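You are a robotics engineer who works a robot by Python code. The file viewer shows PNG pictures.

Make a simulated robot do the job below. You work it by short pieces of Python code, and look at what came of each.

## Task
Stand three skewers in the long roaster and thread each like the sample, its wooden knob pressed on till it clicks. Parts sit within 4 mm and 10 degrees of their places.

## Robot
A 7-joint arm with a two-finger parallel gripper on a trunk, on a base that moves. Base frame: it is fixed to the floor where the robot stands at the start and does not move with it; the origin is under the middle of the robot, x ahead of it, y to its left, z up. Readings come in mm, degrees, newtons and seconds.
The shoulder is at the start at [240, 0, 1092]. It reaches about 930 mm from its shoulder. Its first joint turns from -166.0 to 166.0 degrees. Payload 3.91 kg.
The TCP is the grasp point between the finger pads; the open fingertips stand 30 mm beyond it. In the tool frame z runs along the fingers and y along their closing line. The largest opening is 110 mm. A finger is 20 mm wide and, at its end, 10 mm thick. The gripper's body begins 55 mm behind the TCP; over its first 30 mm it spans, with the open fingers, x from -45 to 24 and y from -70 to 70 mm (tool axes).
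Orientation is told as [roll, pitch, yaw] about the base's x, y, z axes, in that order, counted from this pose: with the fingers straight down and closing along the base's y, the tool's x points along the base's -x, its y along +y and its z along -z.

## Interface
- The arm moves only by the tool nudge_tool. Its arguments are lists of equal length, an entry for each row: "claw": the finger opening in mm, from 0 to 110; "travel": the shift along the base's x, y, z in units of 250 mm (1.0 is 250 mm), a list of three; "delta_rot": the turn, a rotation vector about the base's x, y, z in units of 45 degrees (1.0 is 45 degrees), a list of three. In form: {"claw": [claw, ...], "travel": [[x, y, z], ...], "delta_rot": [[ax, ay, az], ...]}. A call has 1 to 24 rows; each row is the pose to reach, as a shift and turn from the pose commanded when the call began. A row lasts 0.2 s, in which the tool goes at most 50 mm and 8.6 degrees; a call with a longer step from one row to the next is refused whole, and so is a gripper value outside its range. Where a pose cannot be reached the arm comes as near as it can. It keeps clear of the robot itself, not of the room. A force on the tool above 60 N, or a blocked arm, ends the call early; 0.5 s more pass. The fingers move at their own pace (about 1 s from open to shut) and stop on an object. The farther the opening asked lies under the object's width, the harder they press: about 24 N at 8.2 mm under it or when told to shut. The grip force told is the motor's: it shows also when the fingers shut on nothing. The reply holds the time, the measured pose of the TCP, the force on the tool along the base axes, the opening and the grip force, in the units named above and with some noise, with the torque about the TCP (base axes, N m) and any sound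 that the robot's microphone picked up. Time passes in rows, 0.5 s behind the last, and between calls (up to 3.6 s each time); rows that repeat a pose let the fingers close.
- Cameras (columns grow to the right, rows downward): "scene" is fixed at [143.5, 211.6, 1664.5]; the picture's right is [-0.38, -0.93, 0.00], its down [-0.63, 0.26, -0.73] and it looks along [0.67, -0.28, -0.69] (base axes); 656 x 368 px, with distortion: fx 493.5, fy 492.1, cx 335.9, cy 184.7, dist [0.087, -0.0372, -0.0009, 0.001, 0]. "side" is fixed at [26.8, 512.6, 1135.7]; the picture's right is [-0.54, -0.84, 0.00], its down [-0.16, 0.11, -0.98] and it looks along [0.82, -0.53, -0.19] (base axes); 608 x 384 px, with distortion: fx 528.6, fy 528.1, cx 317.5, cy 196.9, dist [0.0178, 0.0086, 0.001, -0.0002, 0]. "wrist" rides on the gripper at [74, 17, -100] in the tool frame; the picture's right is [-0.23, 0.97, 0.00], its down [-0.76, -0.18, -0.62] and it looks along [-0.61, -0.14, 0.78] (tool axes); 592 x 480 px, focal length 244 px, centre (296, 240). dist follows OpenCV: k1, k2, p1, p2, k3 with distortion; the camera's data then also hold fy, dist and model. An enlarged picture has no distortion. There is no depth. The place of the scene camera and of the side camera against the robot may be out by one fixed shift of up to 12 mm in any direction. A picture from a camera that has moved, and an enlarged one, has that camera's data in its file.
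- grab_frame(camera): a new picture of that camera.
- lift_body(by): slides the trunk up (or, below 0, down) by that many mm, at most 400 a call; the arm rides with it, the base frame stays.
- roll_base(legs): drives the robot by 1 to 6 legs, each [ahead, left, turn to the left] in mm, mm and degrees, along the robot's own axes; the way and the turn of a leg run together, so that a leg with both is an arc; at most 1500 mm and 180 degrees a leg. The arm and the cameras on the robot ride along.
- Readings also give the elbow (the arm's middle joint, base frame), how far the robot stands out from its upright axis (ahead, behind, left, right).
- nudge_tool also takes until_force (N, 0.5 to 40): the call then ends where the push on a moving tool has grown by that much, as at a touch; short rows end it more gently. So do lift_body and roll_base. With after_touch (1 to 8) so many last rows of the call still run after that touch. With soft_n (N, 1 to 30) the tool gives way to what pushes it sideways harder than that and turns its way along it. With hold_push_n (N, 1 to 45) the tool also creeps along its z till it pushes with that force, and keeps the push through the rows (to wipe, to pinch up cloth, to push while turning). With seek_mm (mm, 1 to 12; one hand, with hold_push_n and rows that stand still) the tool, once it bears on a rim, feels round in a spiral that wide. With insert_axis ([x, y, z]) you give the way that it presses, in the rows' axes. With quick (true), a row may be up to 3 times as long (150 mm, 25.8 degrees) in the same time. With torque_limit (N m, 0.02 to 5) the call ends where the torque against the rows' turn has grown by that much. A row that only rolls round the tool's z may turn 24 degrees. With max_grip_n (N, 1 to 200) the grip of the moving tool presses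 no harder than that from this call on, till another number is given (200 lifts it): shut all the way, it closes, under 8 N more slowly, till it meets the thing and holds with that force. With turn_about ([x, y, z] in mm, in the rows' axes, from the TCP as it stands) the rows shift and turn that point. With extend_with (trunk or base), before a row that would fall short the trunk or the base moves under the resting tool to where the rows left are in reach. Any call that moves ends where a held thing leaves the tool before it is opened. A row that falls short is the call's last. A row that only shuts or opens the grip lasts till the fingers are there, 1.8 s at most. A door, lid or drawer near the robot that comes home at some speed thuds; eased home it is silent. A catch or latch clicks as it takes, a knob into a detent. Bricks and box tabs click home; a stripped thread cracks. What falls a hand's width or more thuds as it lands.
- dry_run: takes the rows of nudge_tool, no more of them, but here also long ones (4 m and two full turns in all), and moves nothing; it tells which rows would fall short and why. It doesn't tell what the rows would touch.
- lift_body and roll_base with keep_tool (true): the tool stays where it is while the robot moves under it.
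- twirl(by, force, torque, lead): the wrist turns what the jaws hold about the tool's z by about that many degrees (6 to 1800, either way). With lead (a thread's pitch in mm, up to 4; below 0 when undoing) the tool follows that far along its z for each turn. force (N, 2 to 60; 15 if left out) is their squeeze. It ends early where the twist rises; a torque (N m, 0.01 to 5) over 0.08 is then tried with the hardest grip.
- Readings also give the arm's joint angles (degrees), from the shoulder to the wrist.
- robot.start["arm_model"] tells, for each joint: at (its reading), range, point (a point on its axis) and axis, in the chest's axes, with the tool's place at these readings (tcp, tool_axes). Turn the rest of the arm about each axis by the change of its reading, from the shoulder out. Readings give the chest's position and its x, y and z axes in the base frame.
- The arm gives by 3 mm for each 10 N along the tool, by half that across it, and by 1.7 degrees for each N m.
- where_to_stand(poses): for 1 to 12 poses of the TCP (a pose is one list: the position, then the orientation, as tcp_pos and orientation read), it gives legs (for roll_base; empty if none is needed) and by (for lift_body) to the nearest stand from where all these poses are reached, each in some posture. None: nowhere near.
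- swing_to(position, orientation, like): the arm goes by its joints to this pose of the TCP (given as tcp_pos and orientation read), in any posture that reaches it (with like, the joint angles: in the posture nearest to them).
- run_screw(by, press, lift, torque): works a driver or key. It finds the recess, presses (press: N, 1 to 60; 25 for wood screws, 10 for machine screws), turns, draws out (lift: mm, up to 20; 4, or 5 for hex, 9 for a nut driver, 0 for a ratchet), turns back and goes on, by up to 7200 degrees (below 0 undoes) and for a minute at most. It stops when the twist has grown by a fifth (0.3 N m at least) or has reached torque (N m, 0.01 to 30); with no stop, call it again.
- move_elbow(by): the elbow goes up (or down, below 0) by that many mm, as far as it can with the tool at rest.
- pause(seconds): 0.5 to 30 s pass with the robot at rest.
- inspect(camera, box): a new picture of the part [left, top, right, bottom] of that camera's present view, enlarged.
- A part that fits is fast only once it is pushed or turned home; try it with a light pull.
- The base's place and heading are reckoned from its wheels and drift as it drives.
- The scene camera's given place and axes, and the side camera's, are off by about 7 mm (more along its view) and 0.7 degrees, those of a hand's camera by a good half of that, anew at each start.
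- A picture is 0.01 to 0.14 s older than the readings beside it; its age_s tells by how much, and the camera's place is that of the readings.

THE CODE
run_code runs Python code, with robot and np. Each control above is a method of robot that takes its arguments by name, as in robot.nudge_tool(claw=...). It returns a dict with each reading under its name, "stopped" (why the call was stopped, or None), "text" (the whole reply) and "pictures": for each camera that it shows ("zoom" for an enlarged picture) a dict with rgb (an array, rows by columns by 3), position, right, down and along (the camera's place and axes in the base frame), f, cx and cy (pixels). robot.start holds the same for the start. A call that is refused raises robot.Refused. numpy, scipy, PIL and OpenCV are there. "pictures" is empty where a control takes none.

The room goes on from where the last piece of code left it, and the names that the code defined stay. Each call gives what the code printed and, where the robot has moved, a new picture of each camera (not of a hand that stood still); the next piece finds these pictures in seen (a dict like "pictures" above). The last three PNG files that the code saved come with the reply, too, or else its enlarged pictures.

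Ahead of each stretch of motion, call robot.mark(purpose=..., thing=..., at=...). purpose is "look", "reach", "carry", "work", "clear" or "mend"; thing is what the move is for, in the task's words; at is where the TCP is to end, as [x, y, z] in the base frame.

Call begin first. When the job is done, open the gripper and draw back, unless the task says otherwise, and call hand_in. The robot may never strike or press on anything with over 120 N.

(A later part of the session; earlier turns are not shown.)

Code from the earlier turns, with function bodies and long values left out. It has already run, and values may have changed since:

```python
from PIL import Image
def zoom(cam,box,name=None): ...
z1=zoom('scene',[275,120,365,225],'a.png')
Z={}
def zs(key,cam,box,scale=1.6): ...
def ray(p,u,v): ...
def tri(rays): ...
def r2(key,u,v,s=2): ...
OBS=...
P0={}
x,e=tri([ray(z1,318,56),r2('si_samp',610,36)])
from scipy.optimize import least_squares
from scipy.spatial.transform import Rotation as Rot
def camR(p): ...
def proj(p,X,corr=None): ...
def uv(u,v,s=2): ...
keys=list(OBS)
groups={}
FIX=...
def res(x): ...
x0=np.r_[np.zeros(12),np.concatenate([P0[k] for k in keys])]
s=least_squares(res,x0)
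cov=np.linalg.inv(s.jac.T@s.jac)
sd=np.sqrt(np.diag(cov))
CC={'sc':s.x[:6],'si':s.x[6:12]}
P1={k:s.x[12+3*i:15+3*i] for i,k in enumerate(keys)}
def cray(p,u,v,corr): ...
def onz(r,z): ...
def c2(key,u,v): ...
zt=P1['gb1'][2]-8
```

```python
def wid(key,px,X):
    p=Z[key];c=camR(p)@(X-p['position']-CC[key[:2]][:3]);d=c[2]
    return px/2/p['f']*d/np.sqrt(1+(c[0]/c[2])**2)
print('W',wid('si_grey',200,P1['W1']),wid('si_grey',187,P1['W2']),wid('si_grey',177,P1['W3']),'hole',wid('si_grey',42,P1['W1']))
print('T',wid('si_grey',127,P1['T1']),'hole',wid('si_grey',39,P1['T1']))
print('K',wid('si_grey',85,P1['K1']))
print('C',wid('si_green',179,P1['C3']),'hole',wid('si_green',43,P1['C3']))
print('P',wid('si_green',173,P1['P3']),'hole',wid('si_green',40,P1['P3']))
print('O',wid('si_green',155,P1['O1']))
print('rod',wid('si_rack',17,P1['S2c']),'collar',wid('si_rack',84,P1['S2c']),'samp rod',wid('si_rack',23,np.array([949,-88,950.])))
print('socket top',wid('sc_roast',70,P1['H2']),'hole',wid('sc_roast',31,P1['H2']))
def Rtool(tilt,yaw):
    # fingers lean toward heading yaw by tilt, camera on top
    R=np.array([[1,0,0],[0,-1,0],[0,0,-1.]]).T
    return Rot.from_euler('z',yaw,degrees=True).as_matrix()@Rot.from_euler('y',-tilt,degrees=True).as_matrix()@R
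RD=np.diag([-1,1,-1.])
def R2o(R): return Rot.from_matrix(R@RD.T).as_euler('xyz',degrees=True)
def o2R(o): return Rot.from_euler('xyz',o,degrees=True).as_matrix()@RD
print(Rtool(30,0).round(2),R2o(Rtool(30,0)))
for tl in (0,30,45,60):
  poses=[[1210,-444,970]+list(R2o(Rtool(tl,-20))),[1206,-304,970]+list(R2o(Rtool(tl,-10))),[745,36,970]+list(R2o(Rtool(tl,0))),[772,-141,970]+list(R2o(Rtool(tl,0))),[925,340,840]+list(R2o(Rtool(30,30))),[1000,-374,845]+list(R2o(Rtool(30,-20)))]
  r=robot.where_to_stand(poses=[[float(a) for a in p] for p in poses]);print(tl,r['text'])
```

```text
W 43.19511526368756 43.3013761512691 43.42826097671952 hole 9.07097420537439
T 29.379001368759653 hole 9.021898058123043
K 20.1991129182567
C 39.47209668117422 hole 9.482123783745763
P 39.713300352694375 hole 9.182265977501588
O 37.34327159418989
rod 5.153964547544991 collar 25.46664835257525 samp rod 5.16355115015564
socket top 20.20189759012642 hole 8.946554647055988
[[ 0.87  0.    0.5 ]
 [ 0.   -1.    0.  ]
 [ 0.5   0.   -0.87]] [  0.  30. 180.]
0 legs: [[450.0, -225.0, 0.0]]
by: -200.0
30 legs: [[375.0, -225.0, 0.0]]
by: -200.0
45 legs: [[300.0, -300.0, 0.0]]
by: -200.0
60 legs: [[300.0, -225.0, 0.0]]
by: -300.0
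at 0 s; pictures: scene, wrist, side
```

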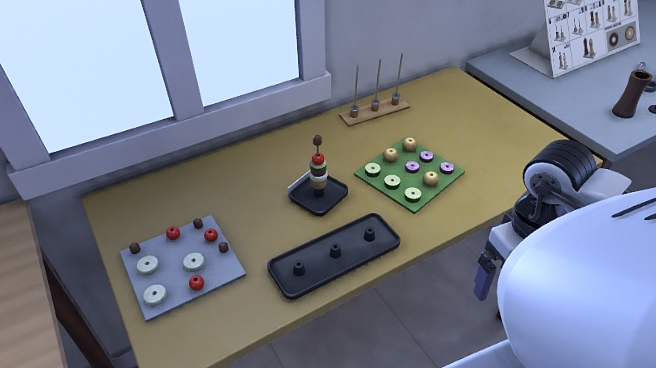

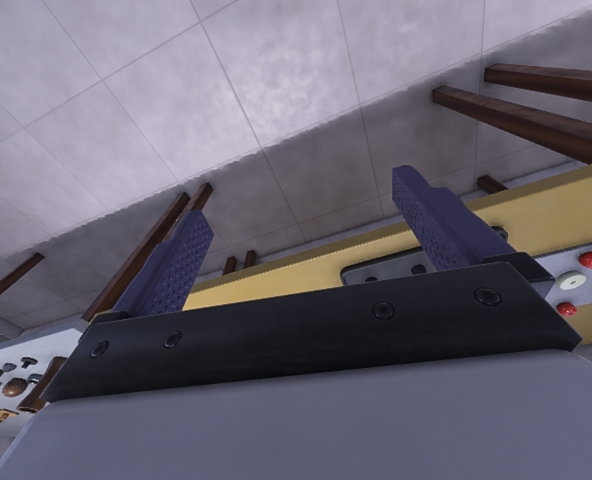

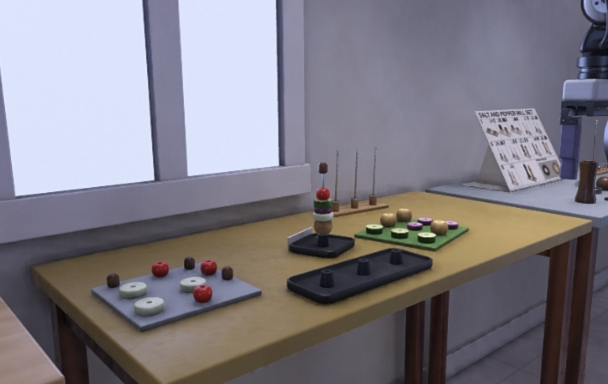

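```python
AM=robot.start['arm_model']
q_at=np.array(AM['at']);PT=np.array(AM['point']);AX=np.array(AM['axis']);AX/=np.linalg.norm(AX,axis=1)[:,None]
RNG=np.array(AM['range'])
def rod(a,t):
    K=np.array([[0,-a[2],a[1]],[a[2],0,-a[0]],[-a[1],a[0],0]]);return np.eye(3)+np.sin(t)*K+(1-np.cos(t))*K@K
def fk(q,full=False):
    R=np.eye(3);t=np.zeros(3);pts=[];axs=[]
    for i in range(7):
        pts.append(R@PT[i]+t);axs.append(R@AX[i])
        Ri=rod(AX[i],np.radians(q[i]-q_at[i]));ti=PT[i]-Ri@PT[i]
        t=R@ti+t;R=R@Ri
    p=R@np.array(AM['tcp'])+t;Rt=R@np.array(AM['tool_axes']).T
    return (p,Rt,np.array(pts),np.array(axs)) if full else (p,Rt)
p,Rt,pts,axs=fk(np.zeros(7),True);print(p.round(),Rt.round(2),pts.round(),axs.round(2),sep='\n')
def ik(p,R,q0,it=200,w=None):
    q=np.array(q0,float)
    for _ in range(it):
        pp,RR,pts,axs=fk(q,True)
        e=np.r_[(p-pp)/300,Rot.from_matrix(R@RR.T).as_rotvec()]
        if np.linalg.norm(e)<1e-4:break
        J=np.r_[np.cross(axs,pp-pts).T/300,axs.T]
        dq=J.T@np.linalg.solve(J@J.T+1e-3*np.eye(6),e)
        n=np.abs(dq).max()
        if n>0.2:dq*=0.2/n
        q=np.clip(q+np.degrees(dq),RNG[:,0],RNG[:,1])
    return q,np.linalg.norm(e)
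r=robot.dry_run(claw=[60],travel=[[0.4,0.4,0]],delta_rot=[[0,0,2]]);print(r['text']);print(r.keys())
r=robot.dry_run(claw=[60],travel=[[0.4,0.4,0]],delta_rot=[[0,0,-2]]);print(r['text'])
```

```text
[ 100.   -0. -925.]
[[-1.  0. -0.]
 [ 0.  1.  0.]
 [ 0.  0. -1.]]
[[ 100.    0.  100.]
 [ 100.    0.    0.]
 [ 100.   -0. -108.]
 [ 135.   -0. -360.]
 [ 100.   -0. -475.]
 [ 100.   -0. -720.]
 [ 100.   -0. -790.]]
[[ 0.  0. -1.]
 [-0. -1.  0.]
 [-0.  0. -1.]
 [-0. -1.  0.]
 [-0. -0. -1.]
 [-0. -1. -0.]
 [-0.  0. -1.]]
would fall short: row 1 (row 1: joint 6, 7 at its end (1 is at the shoulder); short by 90.0 mm and 58.0 degrees; another posture of the arm reaches the last pose; with extend_with the robot looks for a place from which the rows are in reach)
dict_keys(['stopped', 'text', 'would fall short', 'pictures'])
every row is in reach
at 0 s; pictures: scene, wrist, side
```

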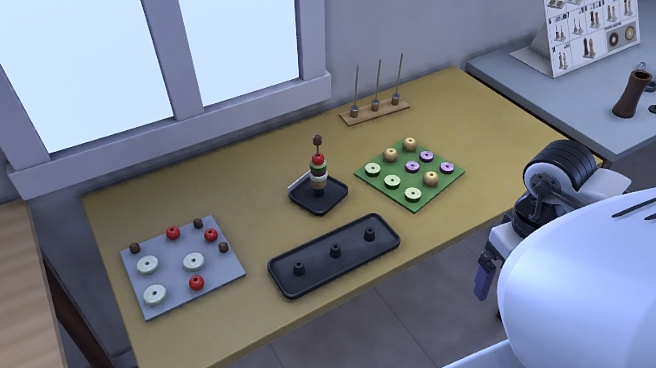

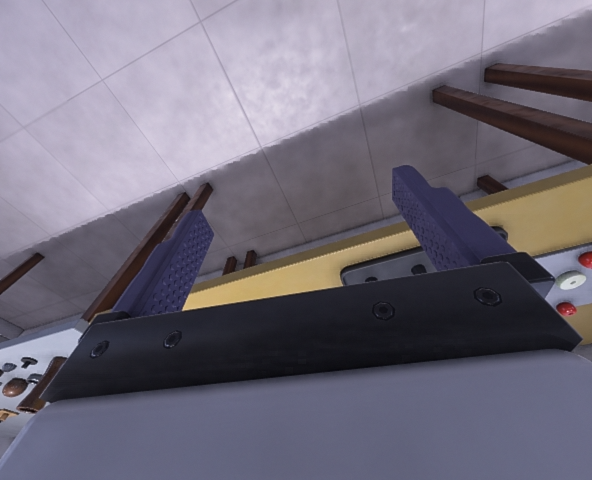

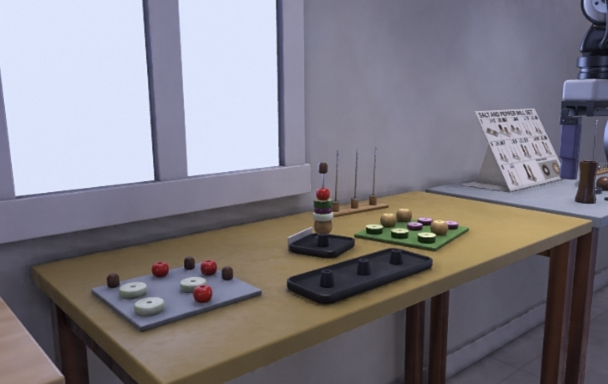

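```python
cur_p=np.array(robot.start['tcp_pos'],float);cur_R=o2R(robot.start['orientation'])
def rows_from(poses,p0,R0):
    return dict(claw=[float(c) for _,_,c in poses],travel=[[float(a) for a in (p-p0)/250] for p,_,_ in poses],
      delta_rot=[[float(a) for a in Rot.from_matrix(R@R0.T).as_rotvec(degrees=True)/45] for _,R,_ in poses])
def tcp_for(X,R,off): return np.array(X,float)-R@np.array(off,float)
def emu(base,seq):
    bx,by,h,dz=base;Rb=Rot.from_euler('z',h,degrees=True).as_matrix()
    ps=[(np.array([520,-200,1060.]),Rtool(10,90),60)]  # via pose in robot frame
    ps=[(np.array([540,-150,1050.]),Rtool(15,90),60)]
    for X,tl,yw in seq:
        R=Rtool(tl,yw);p=tcp_for(X,R,[0,0,20])
        ps.append((Rb.T@(p-np.array([bx,by,dz])),Rb.T@R,60))
    try: return robot.dry_run(**rows_from(ps,cur_p,cur_R))['text']
    except robot.Refused as e: return 'REF '+str(e)
H=[P1['H1'],P1['H2'],P1['H3']]
def at(k,z): return np.r_[P1[k][:2],z]
for sx,sy,h in[(345,-180,10),(330,-60,5),(300,-30,0),(345,-180,25)]:
    base=(sx-240*np.cos(np.radians(h)),sy-240*np.sin(np.radians(h)),h,0)
    print(np.round(base))
    print(' thread',emu(base,[(at('H3',1010),30,9),(at('H3',850),30,9),(at('H3',1010),30,9),(at('H2',1010),30,9),(at('H2',850),30,9),(at('H2',1010),30,9),(at('H1',1010),30,9),(at('H1',850),30,9)]))
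    print(' picks',emu(base,[(at('H3',1010),30,9),(at('P2',1010),30,-15),(at('P2',822),30,-15),(at('P2',1010),30,-15),(at('H1',1010),30,9),(at('K1',1010),30,35),(at('K1',820),30,35),(at('K3',820),30,10)]))
    print(' skew',emu(base,[(at('H3',1010),30,9),(at('P2',1010),70,-15),(at('S3t',930),70,-15),(at('S3t',980),70,-15),(at('C3',1000),70,30),(at('H1',980),70,75),(at('H1',930),70,75),(at('H3',930),70,75)]))
```

```text
[ 109. -222.   10.    0.]
 thread would fall short: row 2, 3, 4, 5, 6, 7, 8, 9 (row 2: joint 6, 7 at its end (1 is at the shoulder); short by 77.0 mm and 126.0 degrees; another posture of the arm reaches the last pose; with extend_with the robot looks for a place from which the rows are in reach)
 picks would fall short: row 2, 3, 4, 5, 6, 7 (row 2: joint 6, 7 at its end (1 is at the shoulder); short by 77.0 mm and 126.0 degrees; another posture of the arm reaches the last pose; with extend_with the robot looks for a place from which the rows are in reach)
 skew would fall short: row 2, 3, 4, 5, 6 (row 2: joint 6, 7 at its end (1 is at the shoulder); short by 77.0 mm and 126.0 degrees; another posture of the arm reaches the last pose; with extend_with the robot looks for a place from which the rows are in reach)
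[ 91. -81.   5.   0.]
 thread every row is in reach
 picks would fall short: row 3, 4, 5, 6 (row 3: joint 7 at its end (1 is at the shoulder); short by 153.0 mm and 156.0 degrees; another posture of the arm reaches the last pose; with extend_with the robot looks for a place from which the rows are in reach)
 skew would fall short: row 3, 4, 5, 6 (row 3: joint 2, 7 at its end (1 is at the shoulder); short by 126.0 mm and 130.0 degrees; another posture of the arm reaches the last pose; with extend_with the robot looks for a place from which the rows are in reach)
[ 60. -30.   0.   0.]
 thread every row is in reach
 picks would fall short: row 3, 4, 5, 6 (row 3: joint 7 at its end (1 is at the shoulder); short by 160.0 mm and 163.0 degrees; another posture of the arm reaches the last pose; with extend_with the robot looks for a place from which the rows are in reach)
 skew would fall short: row 3, 4, 5, 6 (row 3: joint 7 at its end (1 is at the shoulder); short by 134.0 mm and 137.0 degrees; another posture of the arm reaches the last pose; with extend_with the robot looks for a place from which the rows are in reach)
[ 127. -281.   25.    0.]
 thread would fall short: row 2, 3, 4, 5, 6, 7, 8, 9 (row 2: joint 6, 7 at its end (1 is at the shoulder); short by 47.0 mm and 121.0 degrees; another posture of the arm reaches the last pose; with extend_with the robot looks for a place from which the rows are in reach)
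 picks would fall short: row 2, 3, 4, 5, 6, 7, 9 (row 2: joint 6, 7 at its end (1 is at the shoulder); short by 47.0 mm and 121.0 degrees; another posture of the arm reaches the last pose; with extend_with the robot looks for a place from which the rows are in reach)
 skew would fall short: row 2, 3, 4, 5, 6, 7 (row 2: joint 6, 7 at its end (1 is at the shoulder); short by 47.0 mm and 121.0 degrees; another posture of the arm reaches the last pose; with extend_with the robot looks for a place from which the rows are in reach)
at 0 s; pictures: scene, wrist, side
```

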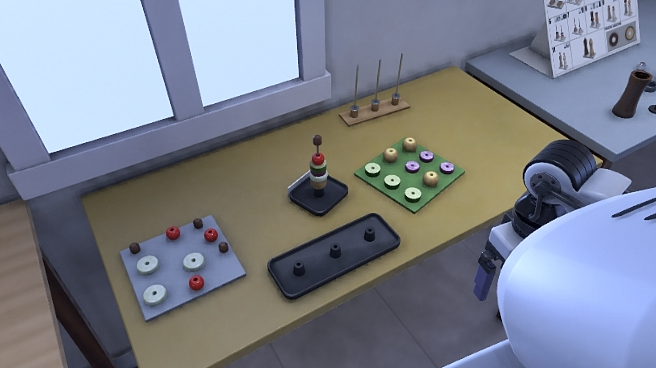

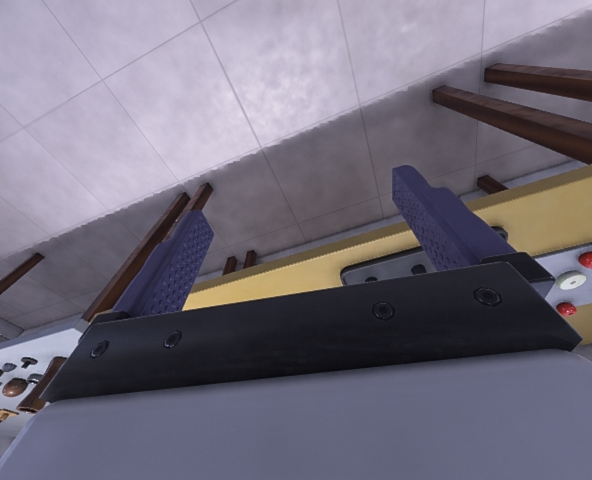

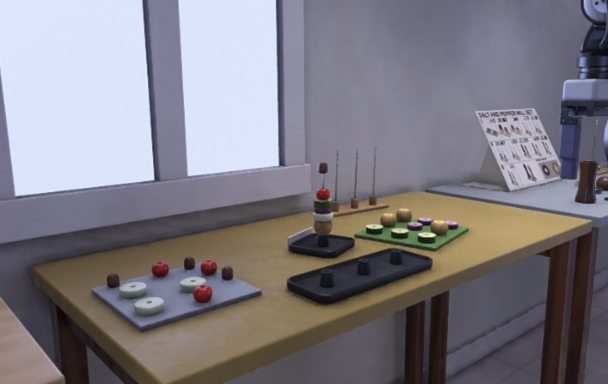

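```python
def rows_from(poses,p0,R0):
    rv=[];prev=np.zeros(3)
    for _,R,_ in poses:
        v=Rot.from_matrix(R@R0.T).as_rotvec(degrees=True);n=np.linalg.norm(v)
        if n>1e-6:
            v2=v-360*v/n
            if np.linalg.norm(v2-prev)<np.linalg.norm(v-prev): v=v2
        rv.append(v);prev=v
    return dict(claw=[float(c) for _,_,c in poses],travel=[[float(a) for a in (p-p0)/250] for p,_,_ in poses],
      delta_rot=[[float(a) for a in v/45] for v in rv])
for sx,sy,h in[(345,-180,10),(330,-60,5),(345,-180,25),(380,-200,15),(420,-200,15)]:
    base=(sx-240*np.cos(np.radians(h)),sy-240*np.sin(np.radians(h)),h,0)
    print(np.round(base))
    print(' thread',emu(base,[(at('H3',1010),30,9),(at('H3',850),30,9),(at('H3',1010),30,9),(at('H2',1010),30,9),(at('H2',850),30,9),(at('H2',1010),30,9),(at('H1',1010),30,9),(at('H1',850),30,9)]))
    print(' picks',emu(base,[(at('H3',1010),30,9),(at('P2',1010),30,-15),(at('P2',822),30,-15),(at('P2',1010),30,-15),(at('H1',1010),30,9),(at('K1',1010),30,35),(at('K1',820),30,35),(at('K3',820),30,10)]))
    print(' skew',emu(base,[(at('H3',1010),30,9),(at('P2',1010),70,-15),(at('S3t',930),70,-15),(at('S3t',980),70,-15),(at('C3',1000),70,30),(at('H1',980),70,75),(at('H1',930),70,75),(at('H3',930),70,75)]))
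```

```text
[ 109. -222.   10.    0.]
 thread every row is in reach
 picks every row is in reach
 skew every row is in reach
[ 91. -81.   5.   0.]
 thread every row is in reach
 picks every row is in reach
 skew would fall short: row 4, 5 (row 4: the arm is stretched; short by 42.0 mm and 0.0 degrees; another posture of the arm reaches the last pose; with extend_with the robot looks for a place from which the rows are in reach)
[ 127. -281.   25.    0.]
 thread every row is in reach
 picks every row is in reach
 skew would fall short: row 6, 7 (row 6: the arm would meet the robot's body; short by 30.0 mm and 3.0 degrees; another posture of the arm reaches the last pose; with extend_with the robot looks for a place from which the rows are in reach)
[ 148. -262.   15.    0.]
 thread every row is in reach
 picks every row is in reach
 skew every row is in reach
[ 188. -262.   15.    0.]
 thread would fall short: row 2, 3, 4, 6, 7 (row 2: joint 4 at its end (1 is at the shoulder); short by 8.0 mm and 5.0 degrees; another posture of the arm reaches the last pose; with extend_with the robot looks for a place from which the rows are in reach)
 picks would fall short: row 2 (row 2: joint 4 at its end (1 is at the shoulder); short by 8.0 mm and 5.0 degrees; another posture of the arm reaches the last pose; with extend_with the robot looks for a place from which the rows are in reach)
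 skew would fall short: row 2, 6, 7, 8 (row 2: joint 4 at its end (1 is at the shoulder); short by 8.0 mm and 5.0 degrees; another posture of the arm reaches the last pose; with extend_with the robot looks for a place from which the rows are in reach)
at 0 s; pictures: scene, wrist, side
```

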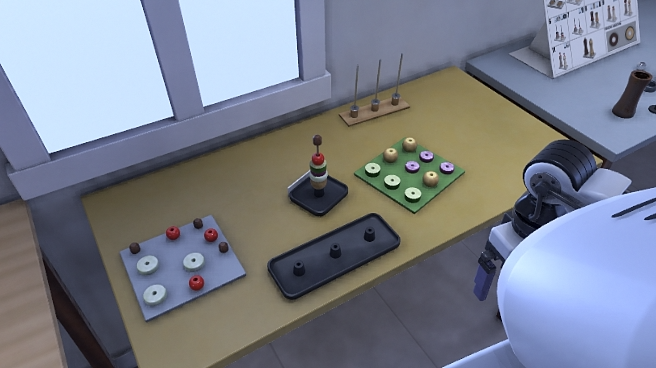

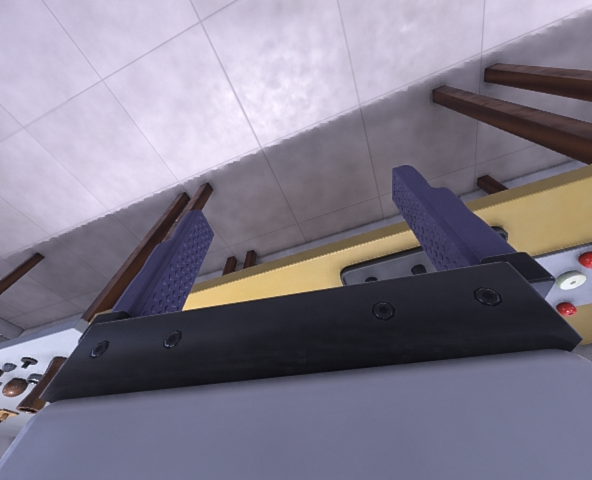

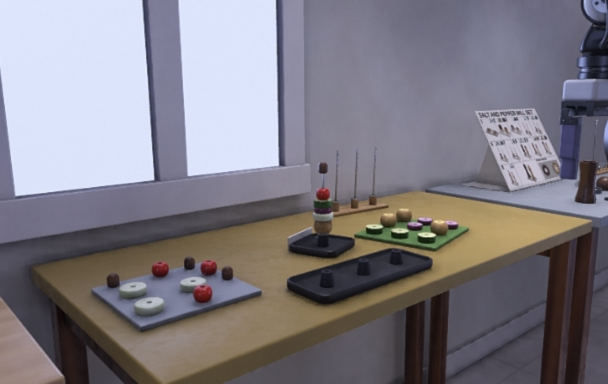

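```python
for sx,sy,h,ps in[(375,-270,12,65),(375,-270,12,75),(360,-290,8,62),(350,-300,10,55)]:
    base=(sx-240*np.cos(np.radians(h)),sy-240*np.sin(np.radians(h)),h,0)
    print(np.round(base),ps)
    for S,Hh in(('S1t','H1'),('S2t','H2'),('S3t','H3')):
        print('  ',S,emu(base,[(np.array([900,-380,1000.]),45,10),(at(S,895),65,-5),(at(S,945),65,-5),(np.array([880,-290,945.]),65,30),(at('H3',940),65,ps),(at(Hh,935),65,ps),(at(Hh,885),65,ps),(at(Hh,910)-[20,40,0],65,ps)]))
```

```text
[ 140. -320.   12.    0.] 65
   S1t every row is in reach
   S2t every row is in reach
   S3t every row is in reach
[ 140. -320.   12.    0.] 75
   S1t every row is in reach
   S2t would fall short: row 6 (row 6: the arm would meet the robot's body; short by 47.0 mm and 13.0 degrees; another posture of the arm reaches the last pose; with extend_with the robot looks for a place from which the rows are in reach)
   S3t would fall short: row 6 (row 6: the arm would meet the robot's body; short by 54.0 mm and 15.0 degrees; another posture of the arm reaches the last pose; with extend_with the robot looks for a place from which the rows are in reach)
[ 122. -323.    8.    0.] 62
   S1t every row is in reach
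   S2t every row is in reach
   S3t every row is in reach
[ 114. -342.   10.    0.] 55
   S1t every row is in reach
   S2t every row is in reach
   S3t every row is in reach
at 0 s; pictures: scene, wrist, side
```

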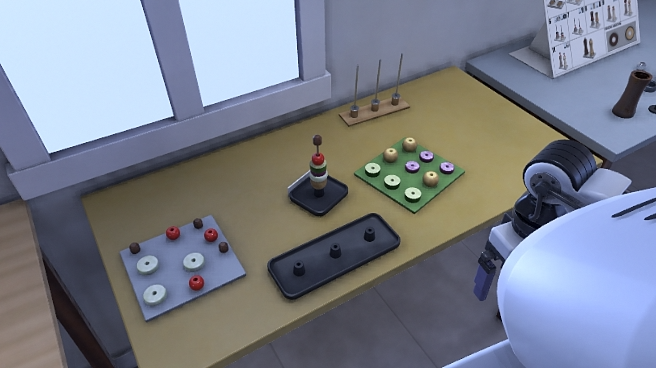

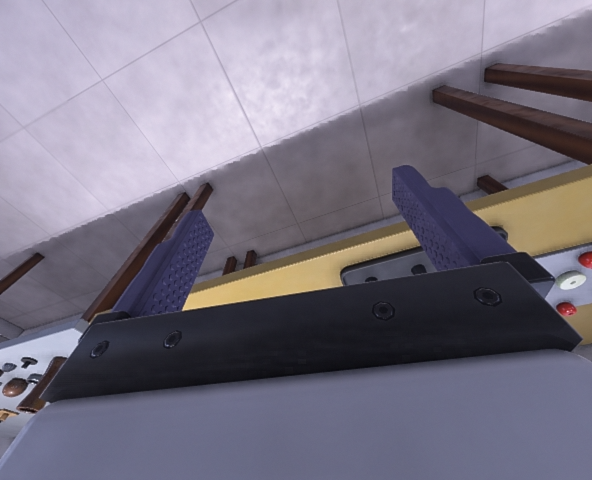

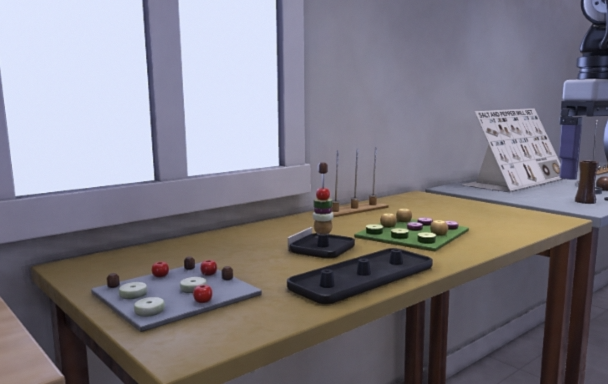

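```python
LOG=[]
def show(r,keys=('stopped','time','tcp_pos','orientation','ft_force','width','grip_force','joint angles','elbow','robot x, y, heading','chest position')):
    LOG.append({k:v for k,v in r.items() if k!='pictures'})
    print(r['text'])
robot.mark(purpose='reach',thing='first skewer',at=[598,-481,1043])
r=robot.roll_base(legs=[[100,-330,8]]);show(r)
for c,p in r['pictures'].items(): print(c,{k:v for k,v in p.items() if k!='rgb'})
```

```text
time: 3.3
tcp_pos: [598.6, -491.8, 1043.9]
orientation: [0.0, 0.0, 7.7]
ft_force: [-1.6, -0.1, -0.9]
wrist_torque: [0.0, 0.0, 0.01]
width: 109.8
grip_force: 0.1
joint angles: [116.0, 99.8, -64.5, 134.5, -64.8, 100.6, -156.9]
elbow: [280.9, -644.7, 1168.4]
trunk travel left (down, up): [-607.0, 75.0]
robot x, y, heading: [118.8, -330.9, 7.4]
stands out: [497.0, 340.0, 340.0, 403.0]
chest position: [260.3, -313.1, 1091.8]
chest axes: [[0.9912, 0.1322, 0.0002], [-0.1322, 0.9912, -0.0003], [-0.0003, 0.0003, 1.0]]
at 3 s; pictures: scene, wrist, side
```

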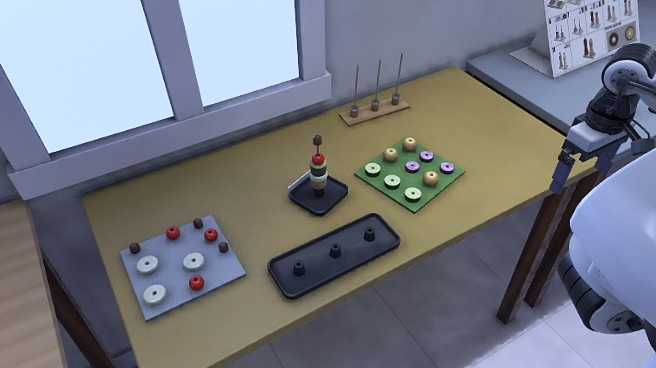

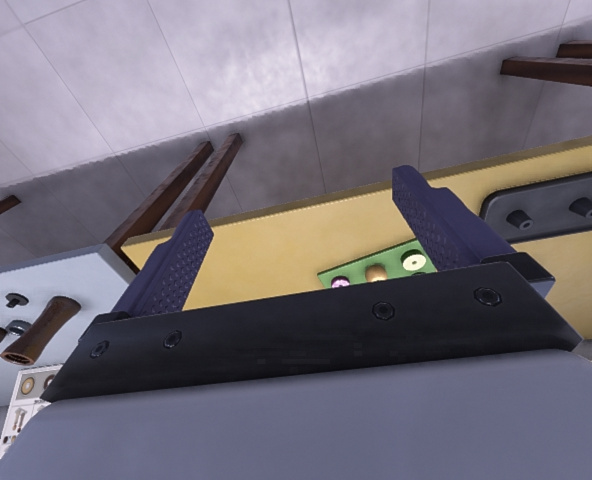

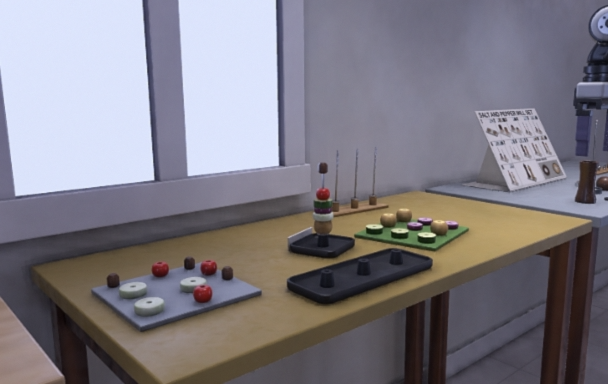

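```python
last=r
for i in range(4):
    g=robot.grab_frame(camera='wrist');p=g['pictures']['wrist'];print(p['position'],p['along'],p['right'],list(g.keys()))
print(g['text'])
zs('w0_roast','wrist',[470,160,592,260],2)
zs('w0_green','wrist',[310,200,440,305],2)
zs('sc_fing2','scene',[535,110,625,200],2)
```

```text
[ 523.9 -485.  1144. ] [ 0.621  -0.0609 -0.7815] [ 9.720e-02  9.952e-01 -3.000e-04] ['stopped', 'text', 'taken', 'pictures']
[ 523.9 -485.  1144. ] [ 0.621  -0.0609 -0.7815] [ 9.720e-02  9.952e-01 -3.000e-04] ['stopped', 'text', 'taken', 'pictures']
[ 523.9 -485.  1144. ] [ 0.621  -0.0609 -0.7815] [ 9.720e-02  9.952e-01 -3.000e-04] ['stopped', 'text', 'taken', 'pictures']
[ 523.9 -485.  1144. ] [ 0.621  -0.0609 -0.7815] [ 9.720e-02  9.952e-01 -3.000e-04] ['stopped', 'text', 'taken', 'pictures']
taken
w0_roast (480, 592, 3) 1169.0 -828.8 384.0
w0_green (480, 592, 3) 1109.1 -63.8 183.1
sc_fing2 (373, 656, 3) 2070.9 -674.4 309.1
at 3 s; pictures: w0_roast.png, w0_green.png, sc_fing2.png
```

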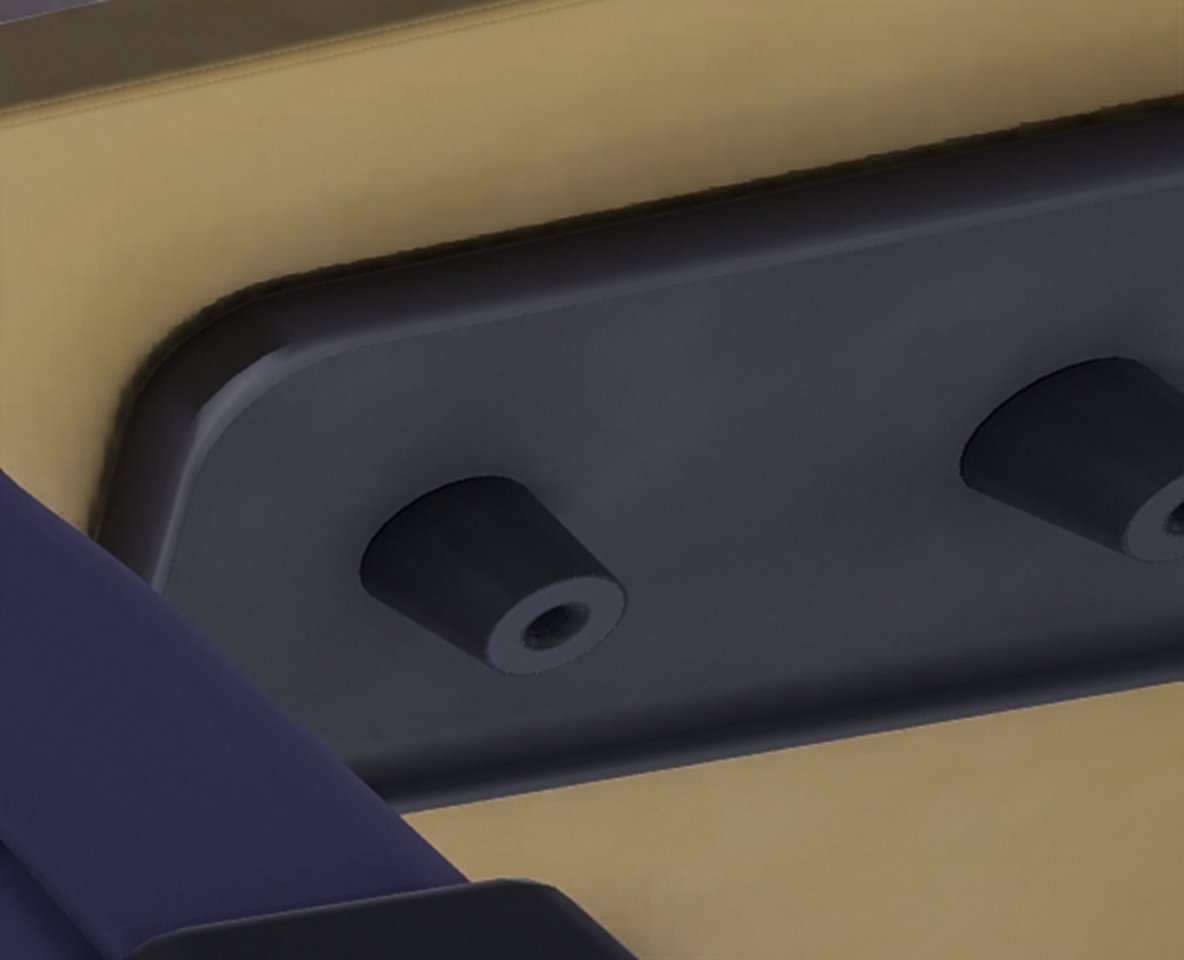

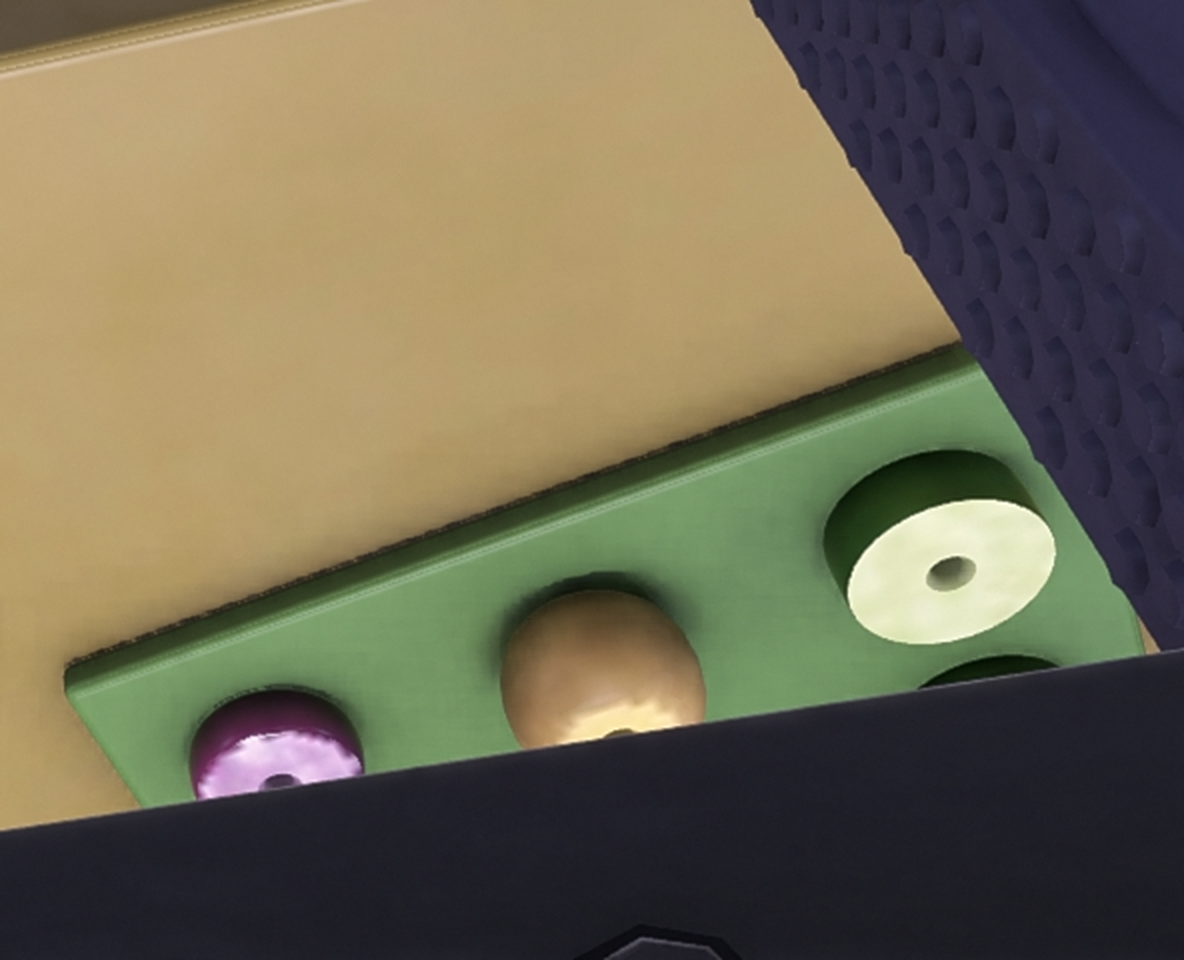

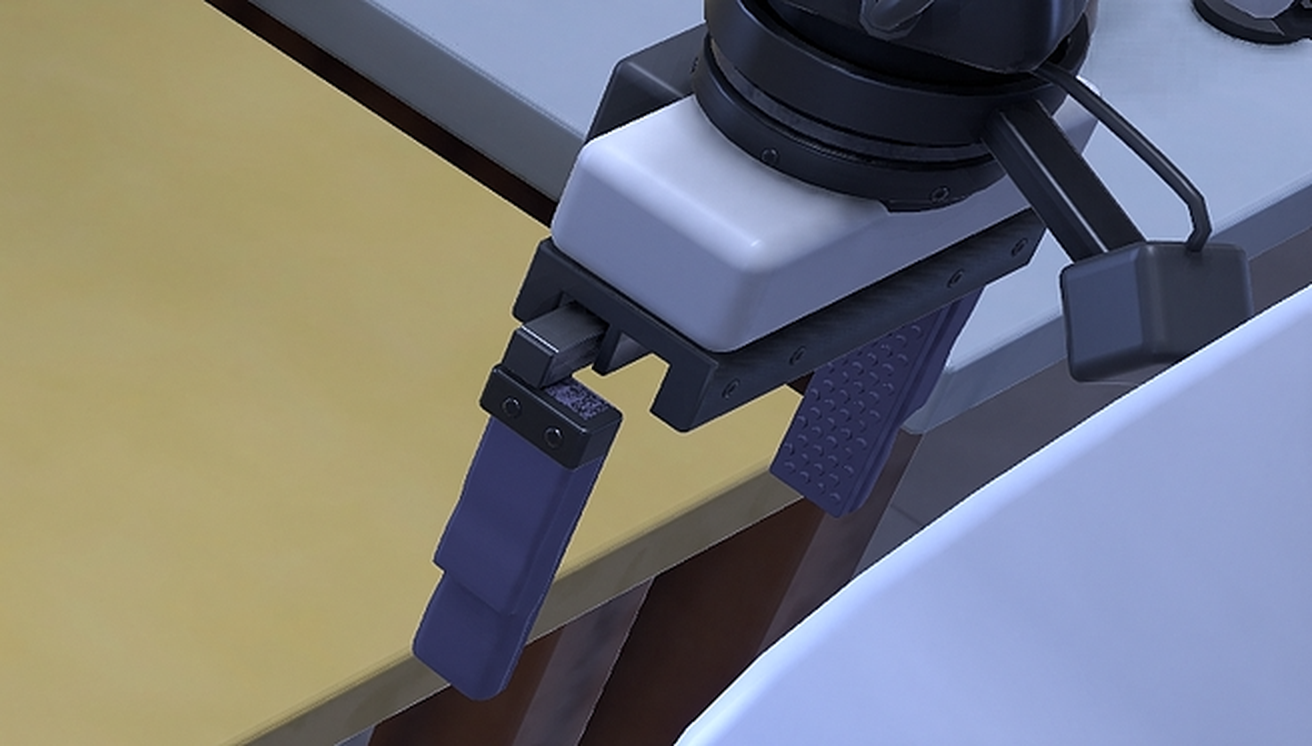

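```python
R00=np.diag([1,-1,-1.])
def Rof(tilt,yaw,roll=0): return Rot.from_euler('ZXY',[yaw,roll,-tilt],degrees=True).as_matrix()@R00
def ang_of(R,yaw_near=0):
    y,ro,t=Rot.from_matrix(R@R00.T).as_euler('ZXY',degrees=True)
    y=y+360*np.round((yaw_near-y)/360);return np.array([-t,y,ro])
def meas(r,yaw_near=0): return np.r_[r['tcp_pos'],ang_of(o2R(r['orientation']),yaw_near)]
cmd=meas(last,180);claw=110.
print(cmd)
def pose(X,tilt,yaw,off=(0,0,0),roll=0):
    return np.r_[np.array(X,float)-Rof(tilt,yaw,roll)@np.array(off,float),tilt,yaw,roll]
def dense(way,blend):
    W=[np.array(w,float) for w in way];out=[W[0]]
    def seg(a,b,n=40): return [a+(b-a)*t for t in np.linspace(0,1,n+1)[1:]]
    if np.isscalar(blend): blend=[blend]*len(W)
    else: blend=[0]+list(blend)+[0]
    for i in range(1,len(W)-1):
        a,b,c=W[i-1],W[i],W[i+1]
        la=max(np.linalg.norm((b-a)[:3]),1e-6);lc=max(np.linalg.norm((c-b)[:3]),1e-6)
        s=b+(a-b)*min(0.5,blend[i]/la);e=b+(c-b)*min(0.5,blend[i]/lc)
        out+=seg(out[-1],s)
        out+=[(1-t)**2*s+2*t*(1-t)*b+t*t*e for t in np.linspace(0,1,41)[1:]]
    out+=seg(out[-1],W[-1]);return np.array(out)
def plan(way,blend=40,v=46.,w=8.0,ease=True,c0=None):
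    # way: rows of [x,y,z,tilt,yaw,roll,claw]
    D=dense([np.r_[cmd,claw if c0 is None else c0]]+list(way),blend)
    Rs=Rot.from_euler('ZXY',np.c_[D[:,4],D[:,5],-D[:,3]],degrees=True)
    da=np.degrees((Rs[1:]*Rs[:-1].inv()).magnitude());dp=np.linalg.norm(np.diff(D[:,:3],axis=0),axis=1)
    S=np.r_[0,np.cumsum(np.maximum(np.maximum(dp/v,da/w),1e-9))];T=S[-1]
    n=max(1,int(np.ceil(T)))
    while True:
        wt=np.ones(n)
        if ease and n>=3: wt[0]=0.55;wt[-1]=0.35
        if ease and n>=5: wt[-2]=0.75
        if wt.sum()>=T: break
        n+=1
    s=np.cumsum(wt)/wt.sum()*T
    return np.array([[np.interp(x,S,D[:,j]) for j in range(7)] for x in s])
def torows(P): return rows_from([(p[:3],Rof(*p[3:6]),p[6]) for p in P],cmd[:3],Rof(*cmd[3:6]))
def dry(P):
    t=robot.dry_run(**torows(P))['text'];print(len(P),'rows:',t);return t.startswith('every')
def run(P,quiet=False,**kw):
    global cmd,claw,last
    r=robot.nudge_tool(**torows(P),**kw);last=r
    LOG.append({k:v for k,v in r.items() if k!='pictures'})
    m=meas(r,P[-1][4]);claw=float(P[-1][6])
    short=[k for k in r if k not in BASEK]
    if r['stopped'] or kw.get('hold_push_n') or kw.get('soft_n'): cmd=m.copy()
    else: cmd=np.array(P[-1][:6],float)
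    print('t',r['time'],'stop',r['stopped'],'meas',m.round(1),'d',(m-P[-1][:6]).round(1),'F',r['ft_force'],'w',r['width'],'g',r['grip_force'],'elb',r['elbow'],'q',r['joint angles'],'chest z',r['chest position'][2],{k:r[k] for k in short})
    return r
BASEK=set(last.keys())
def W(p,c): return np.r_[p,c]
P=plan([W([860,-370,1020,35,40,0],70)]);print(P.round()[[0,5,10,-1]]);dry(P)
```

```text
[ 598.6 -491.8 1043.9   -0.   187.7    0. ]
[[ 6.060e+02 -4.880e+02  1.043e+03  1.000e+00  1.840e+02  0.000e+00
   1.090e+02]
 [ 6.720e+02 -4.570e+02  1.037e+03  1.000e+01  1.460e+02  0.000e+00
   9.900e+01]
 [ 7.390e+02 -4.260e+02  1.031e+03  1.900e+01  1.080e+02  0.000e+00
   8.900e+01]
 [ 8.600e+02 -3.700e+02  1.020e+03  3.500e+01  4.000e+01  0.000e+00
   7.000e+01]]
21 rows: every row is in reach
at 3 s; pictures: scene, wrist, side
```

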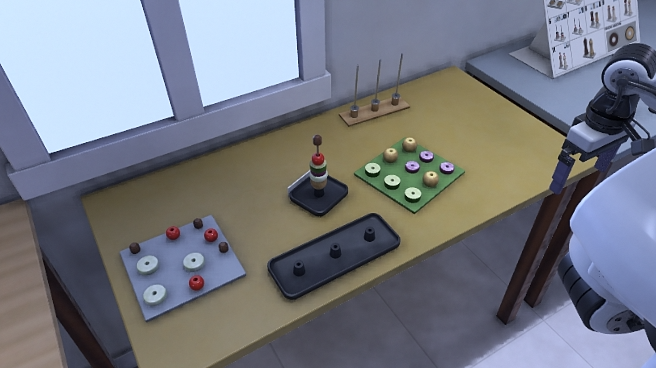

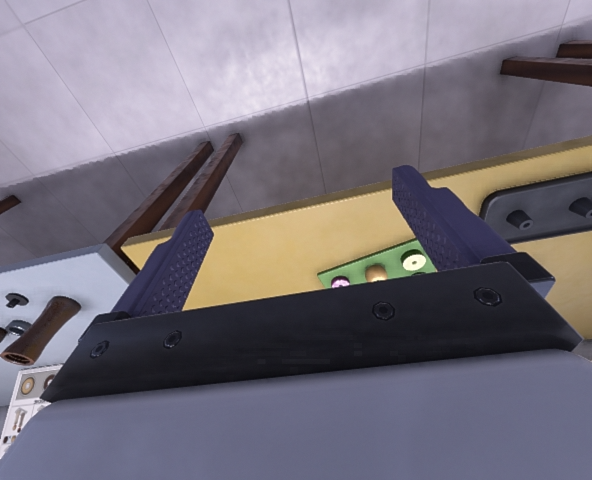

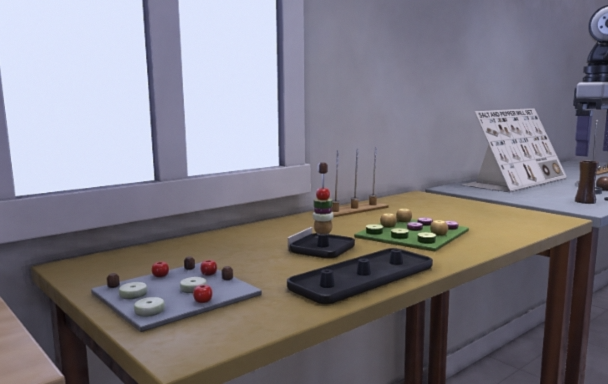

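```python
robot.mark(purpose='reach',thing='first skewer',at=[1195,-303,897])
r=run(P)
```

```text
t 8.5 stop None meas [ 8.5940e+02 -3.7050e+02  1.0203e+03  3.5000e+01  4.0100e+01  2.0000e-01] d [-0.6 -0.5  0.3  0.   0.1  0.2] F [0.5, 1.4, -0.1] w 70.5 g 0.1 elb [458.9, -628.7, 1210.8] q [87.2, 108.5, -86.6, 115.5, -68.6, 50.2, -5.6] chest z 1092.4 {"joints allow a turn about the tool's z of": [30.0, -170.0]}
at 9 s; pictures: scene, wrist, side
```

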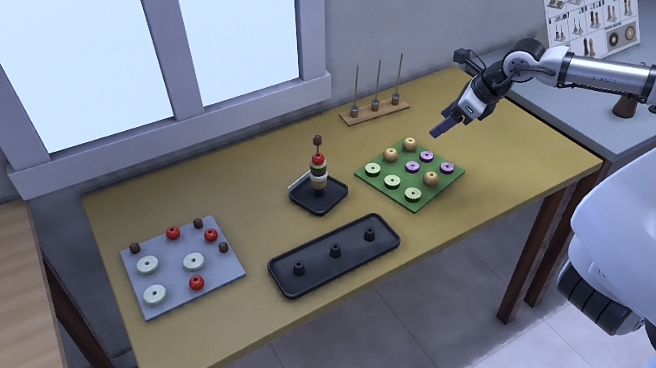

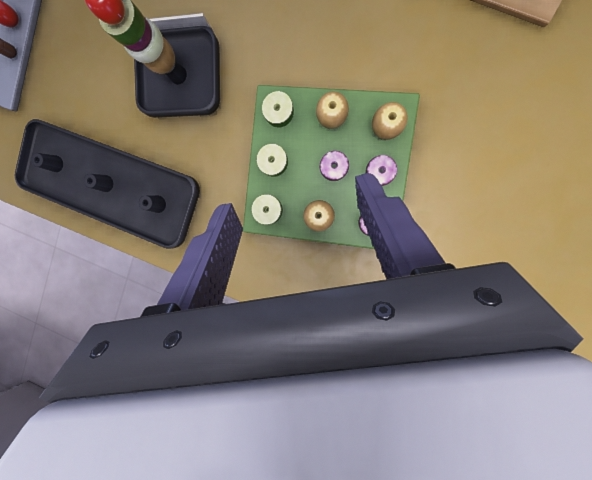

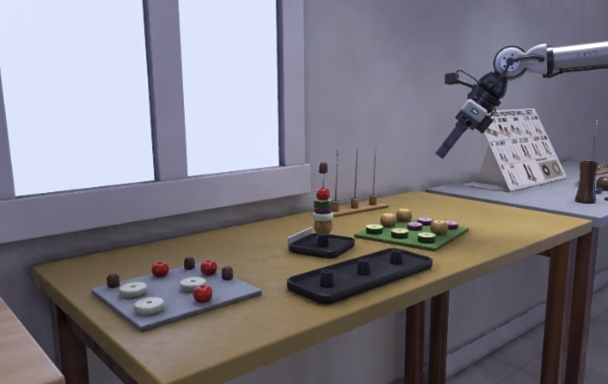

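```python
TP={}
def zs(key,cam,box,scale=2):
    p=zoom(cam,box);Z[key]=p;TP[key]=(cmd.copy(),last['width']);p['cam']=cam;p['stand']=STAND;p['scale']=scale
    im=Image.fromarray(p['rgb']); im=im.resize((int(im.width*scale),int(im.height*scale)),Image.LANCZOS); im.save(key+'.png')
    return p
STAND=1
zs('w1_green','wrist',[235,80,425,250],2)
zs('w1_roast','wrist',[20,115,190,240],2)
zs('w1_fing','wrist',[200,150,410,290],2)
```

```text
at 9 s; pictures: w1_green.png, w1_roast.png, w1_fing.png
```

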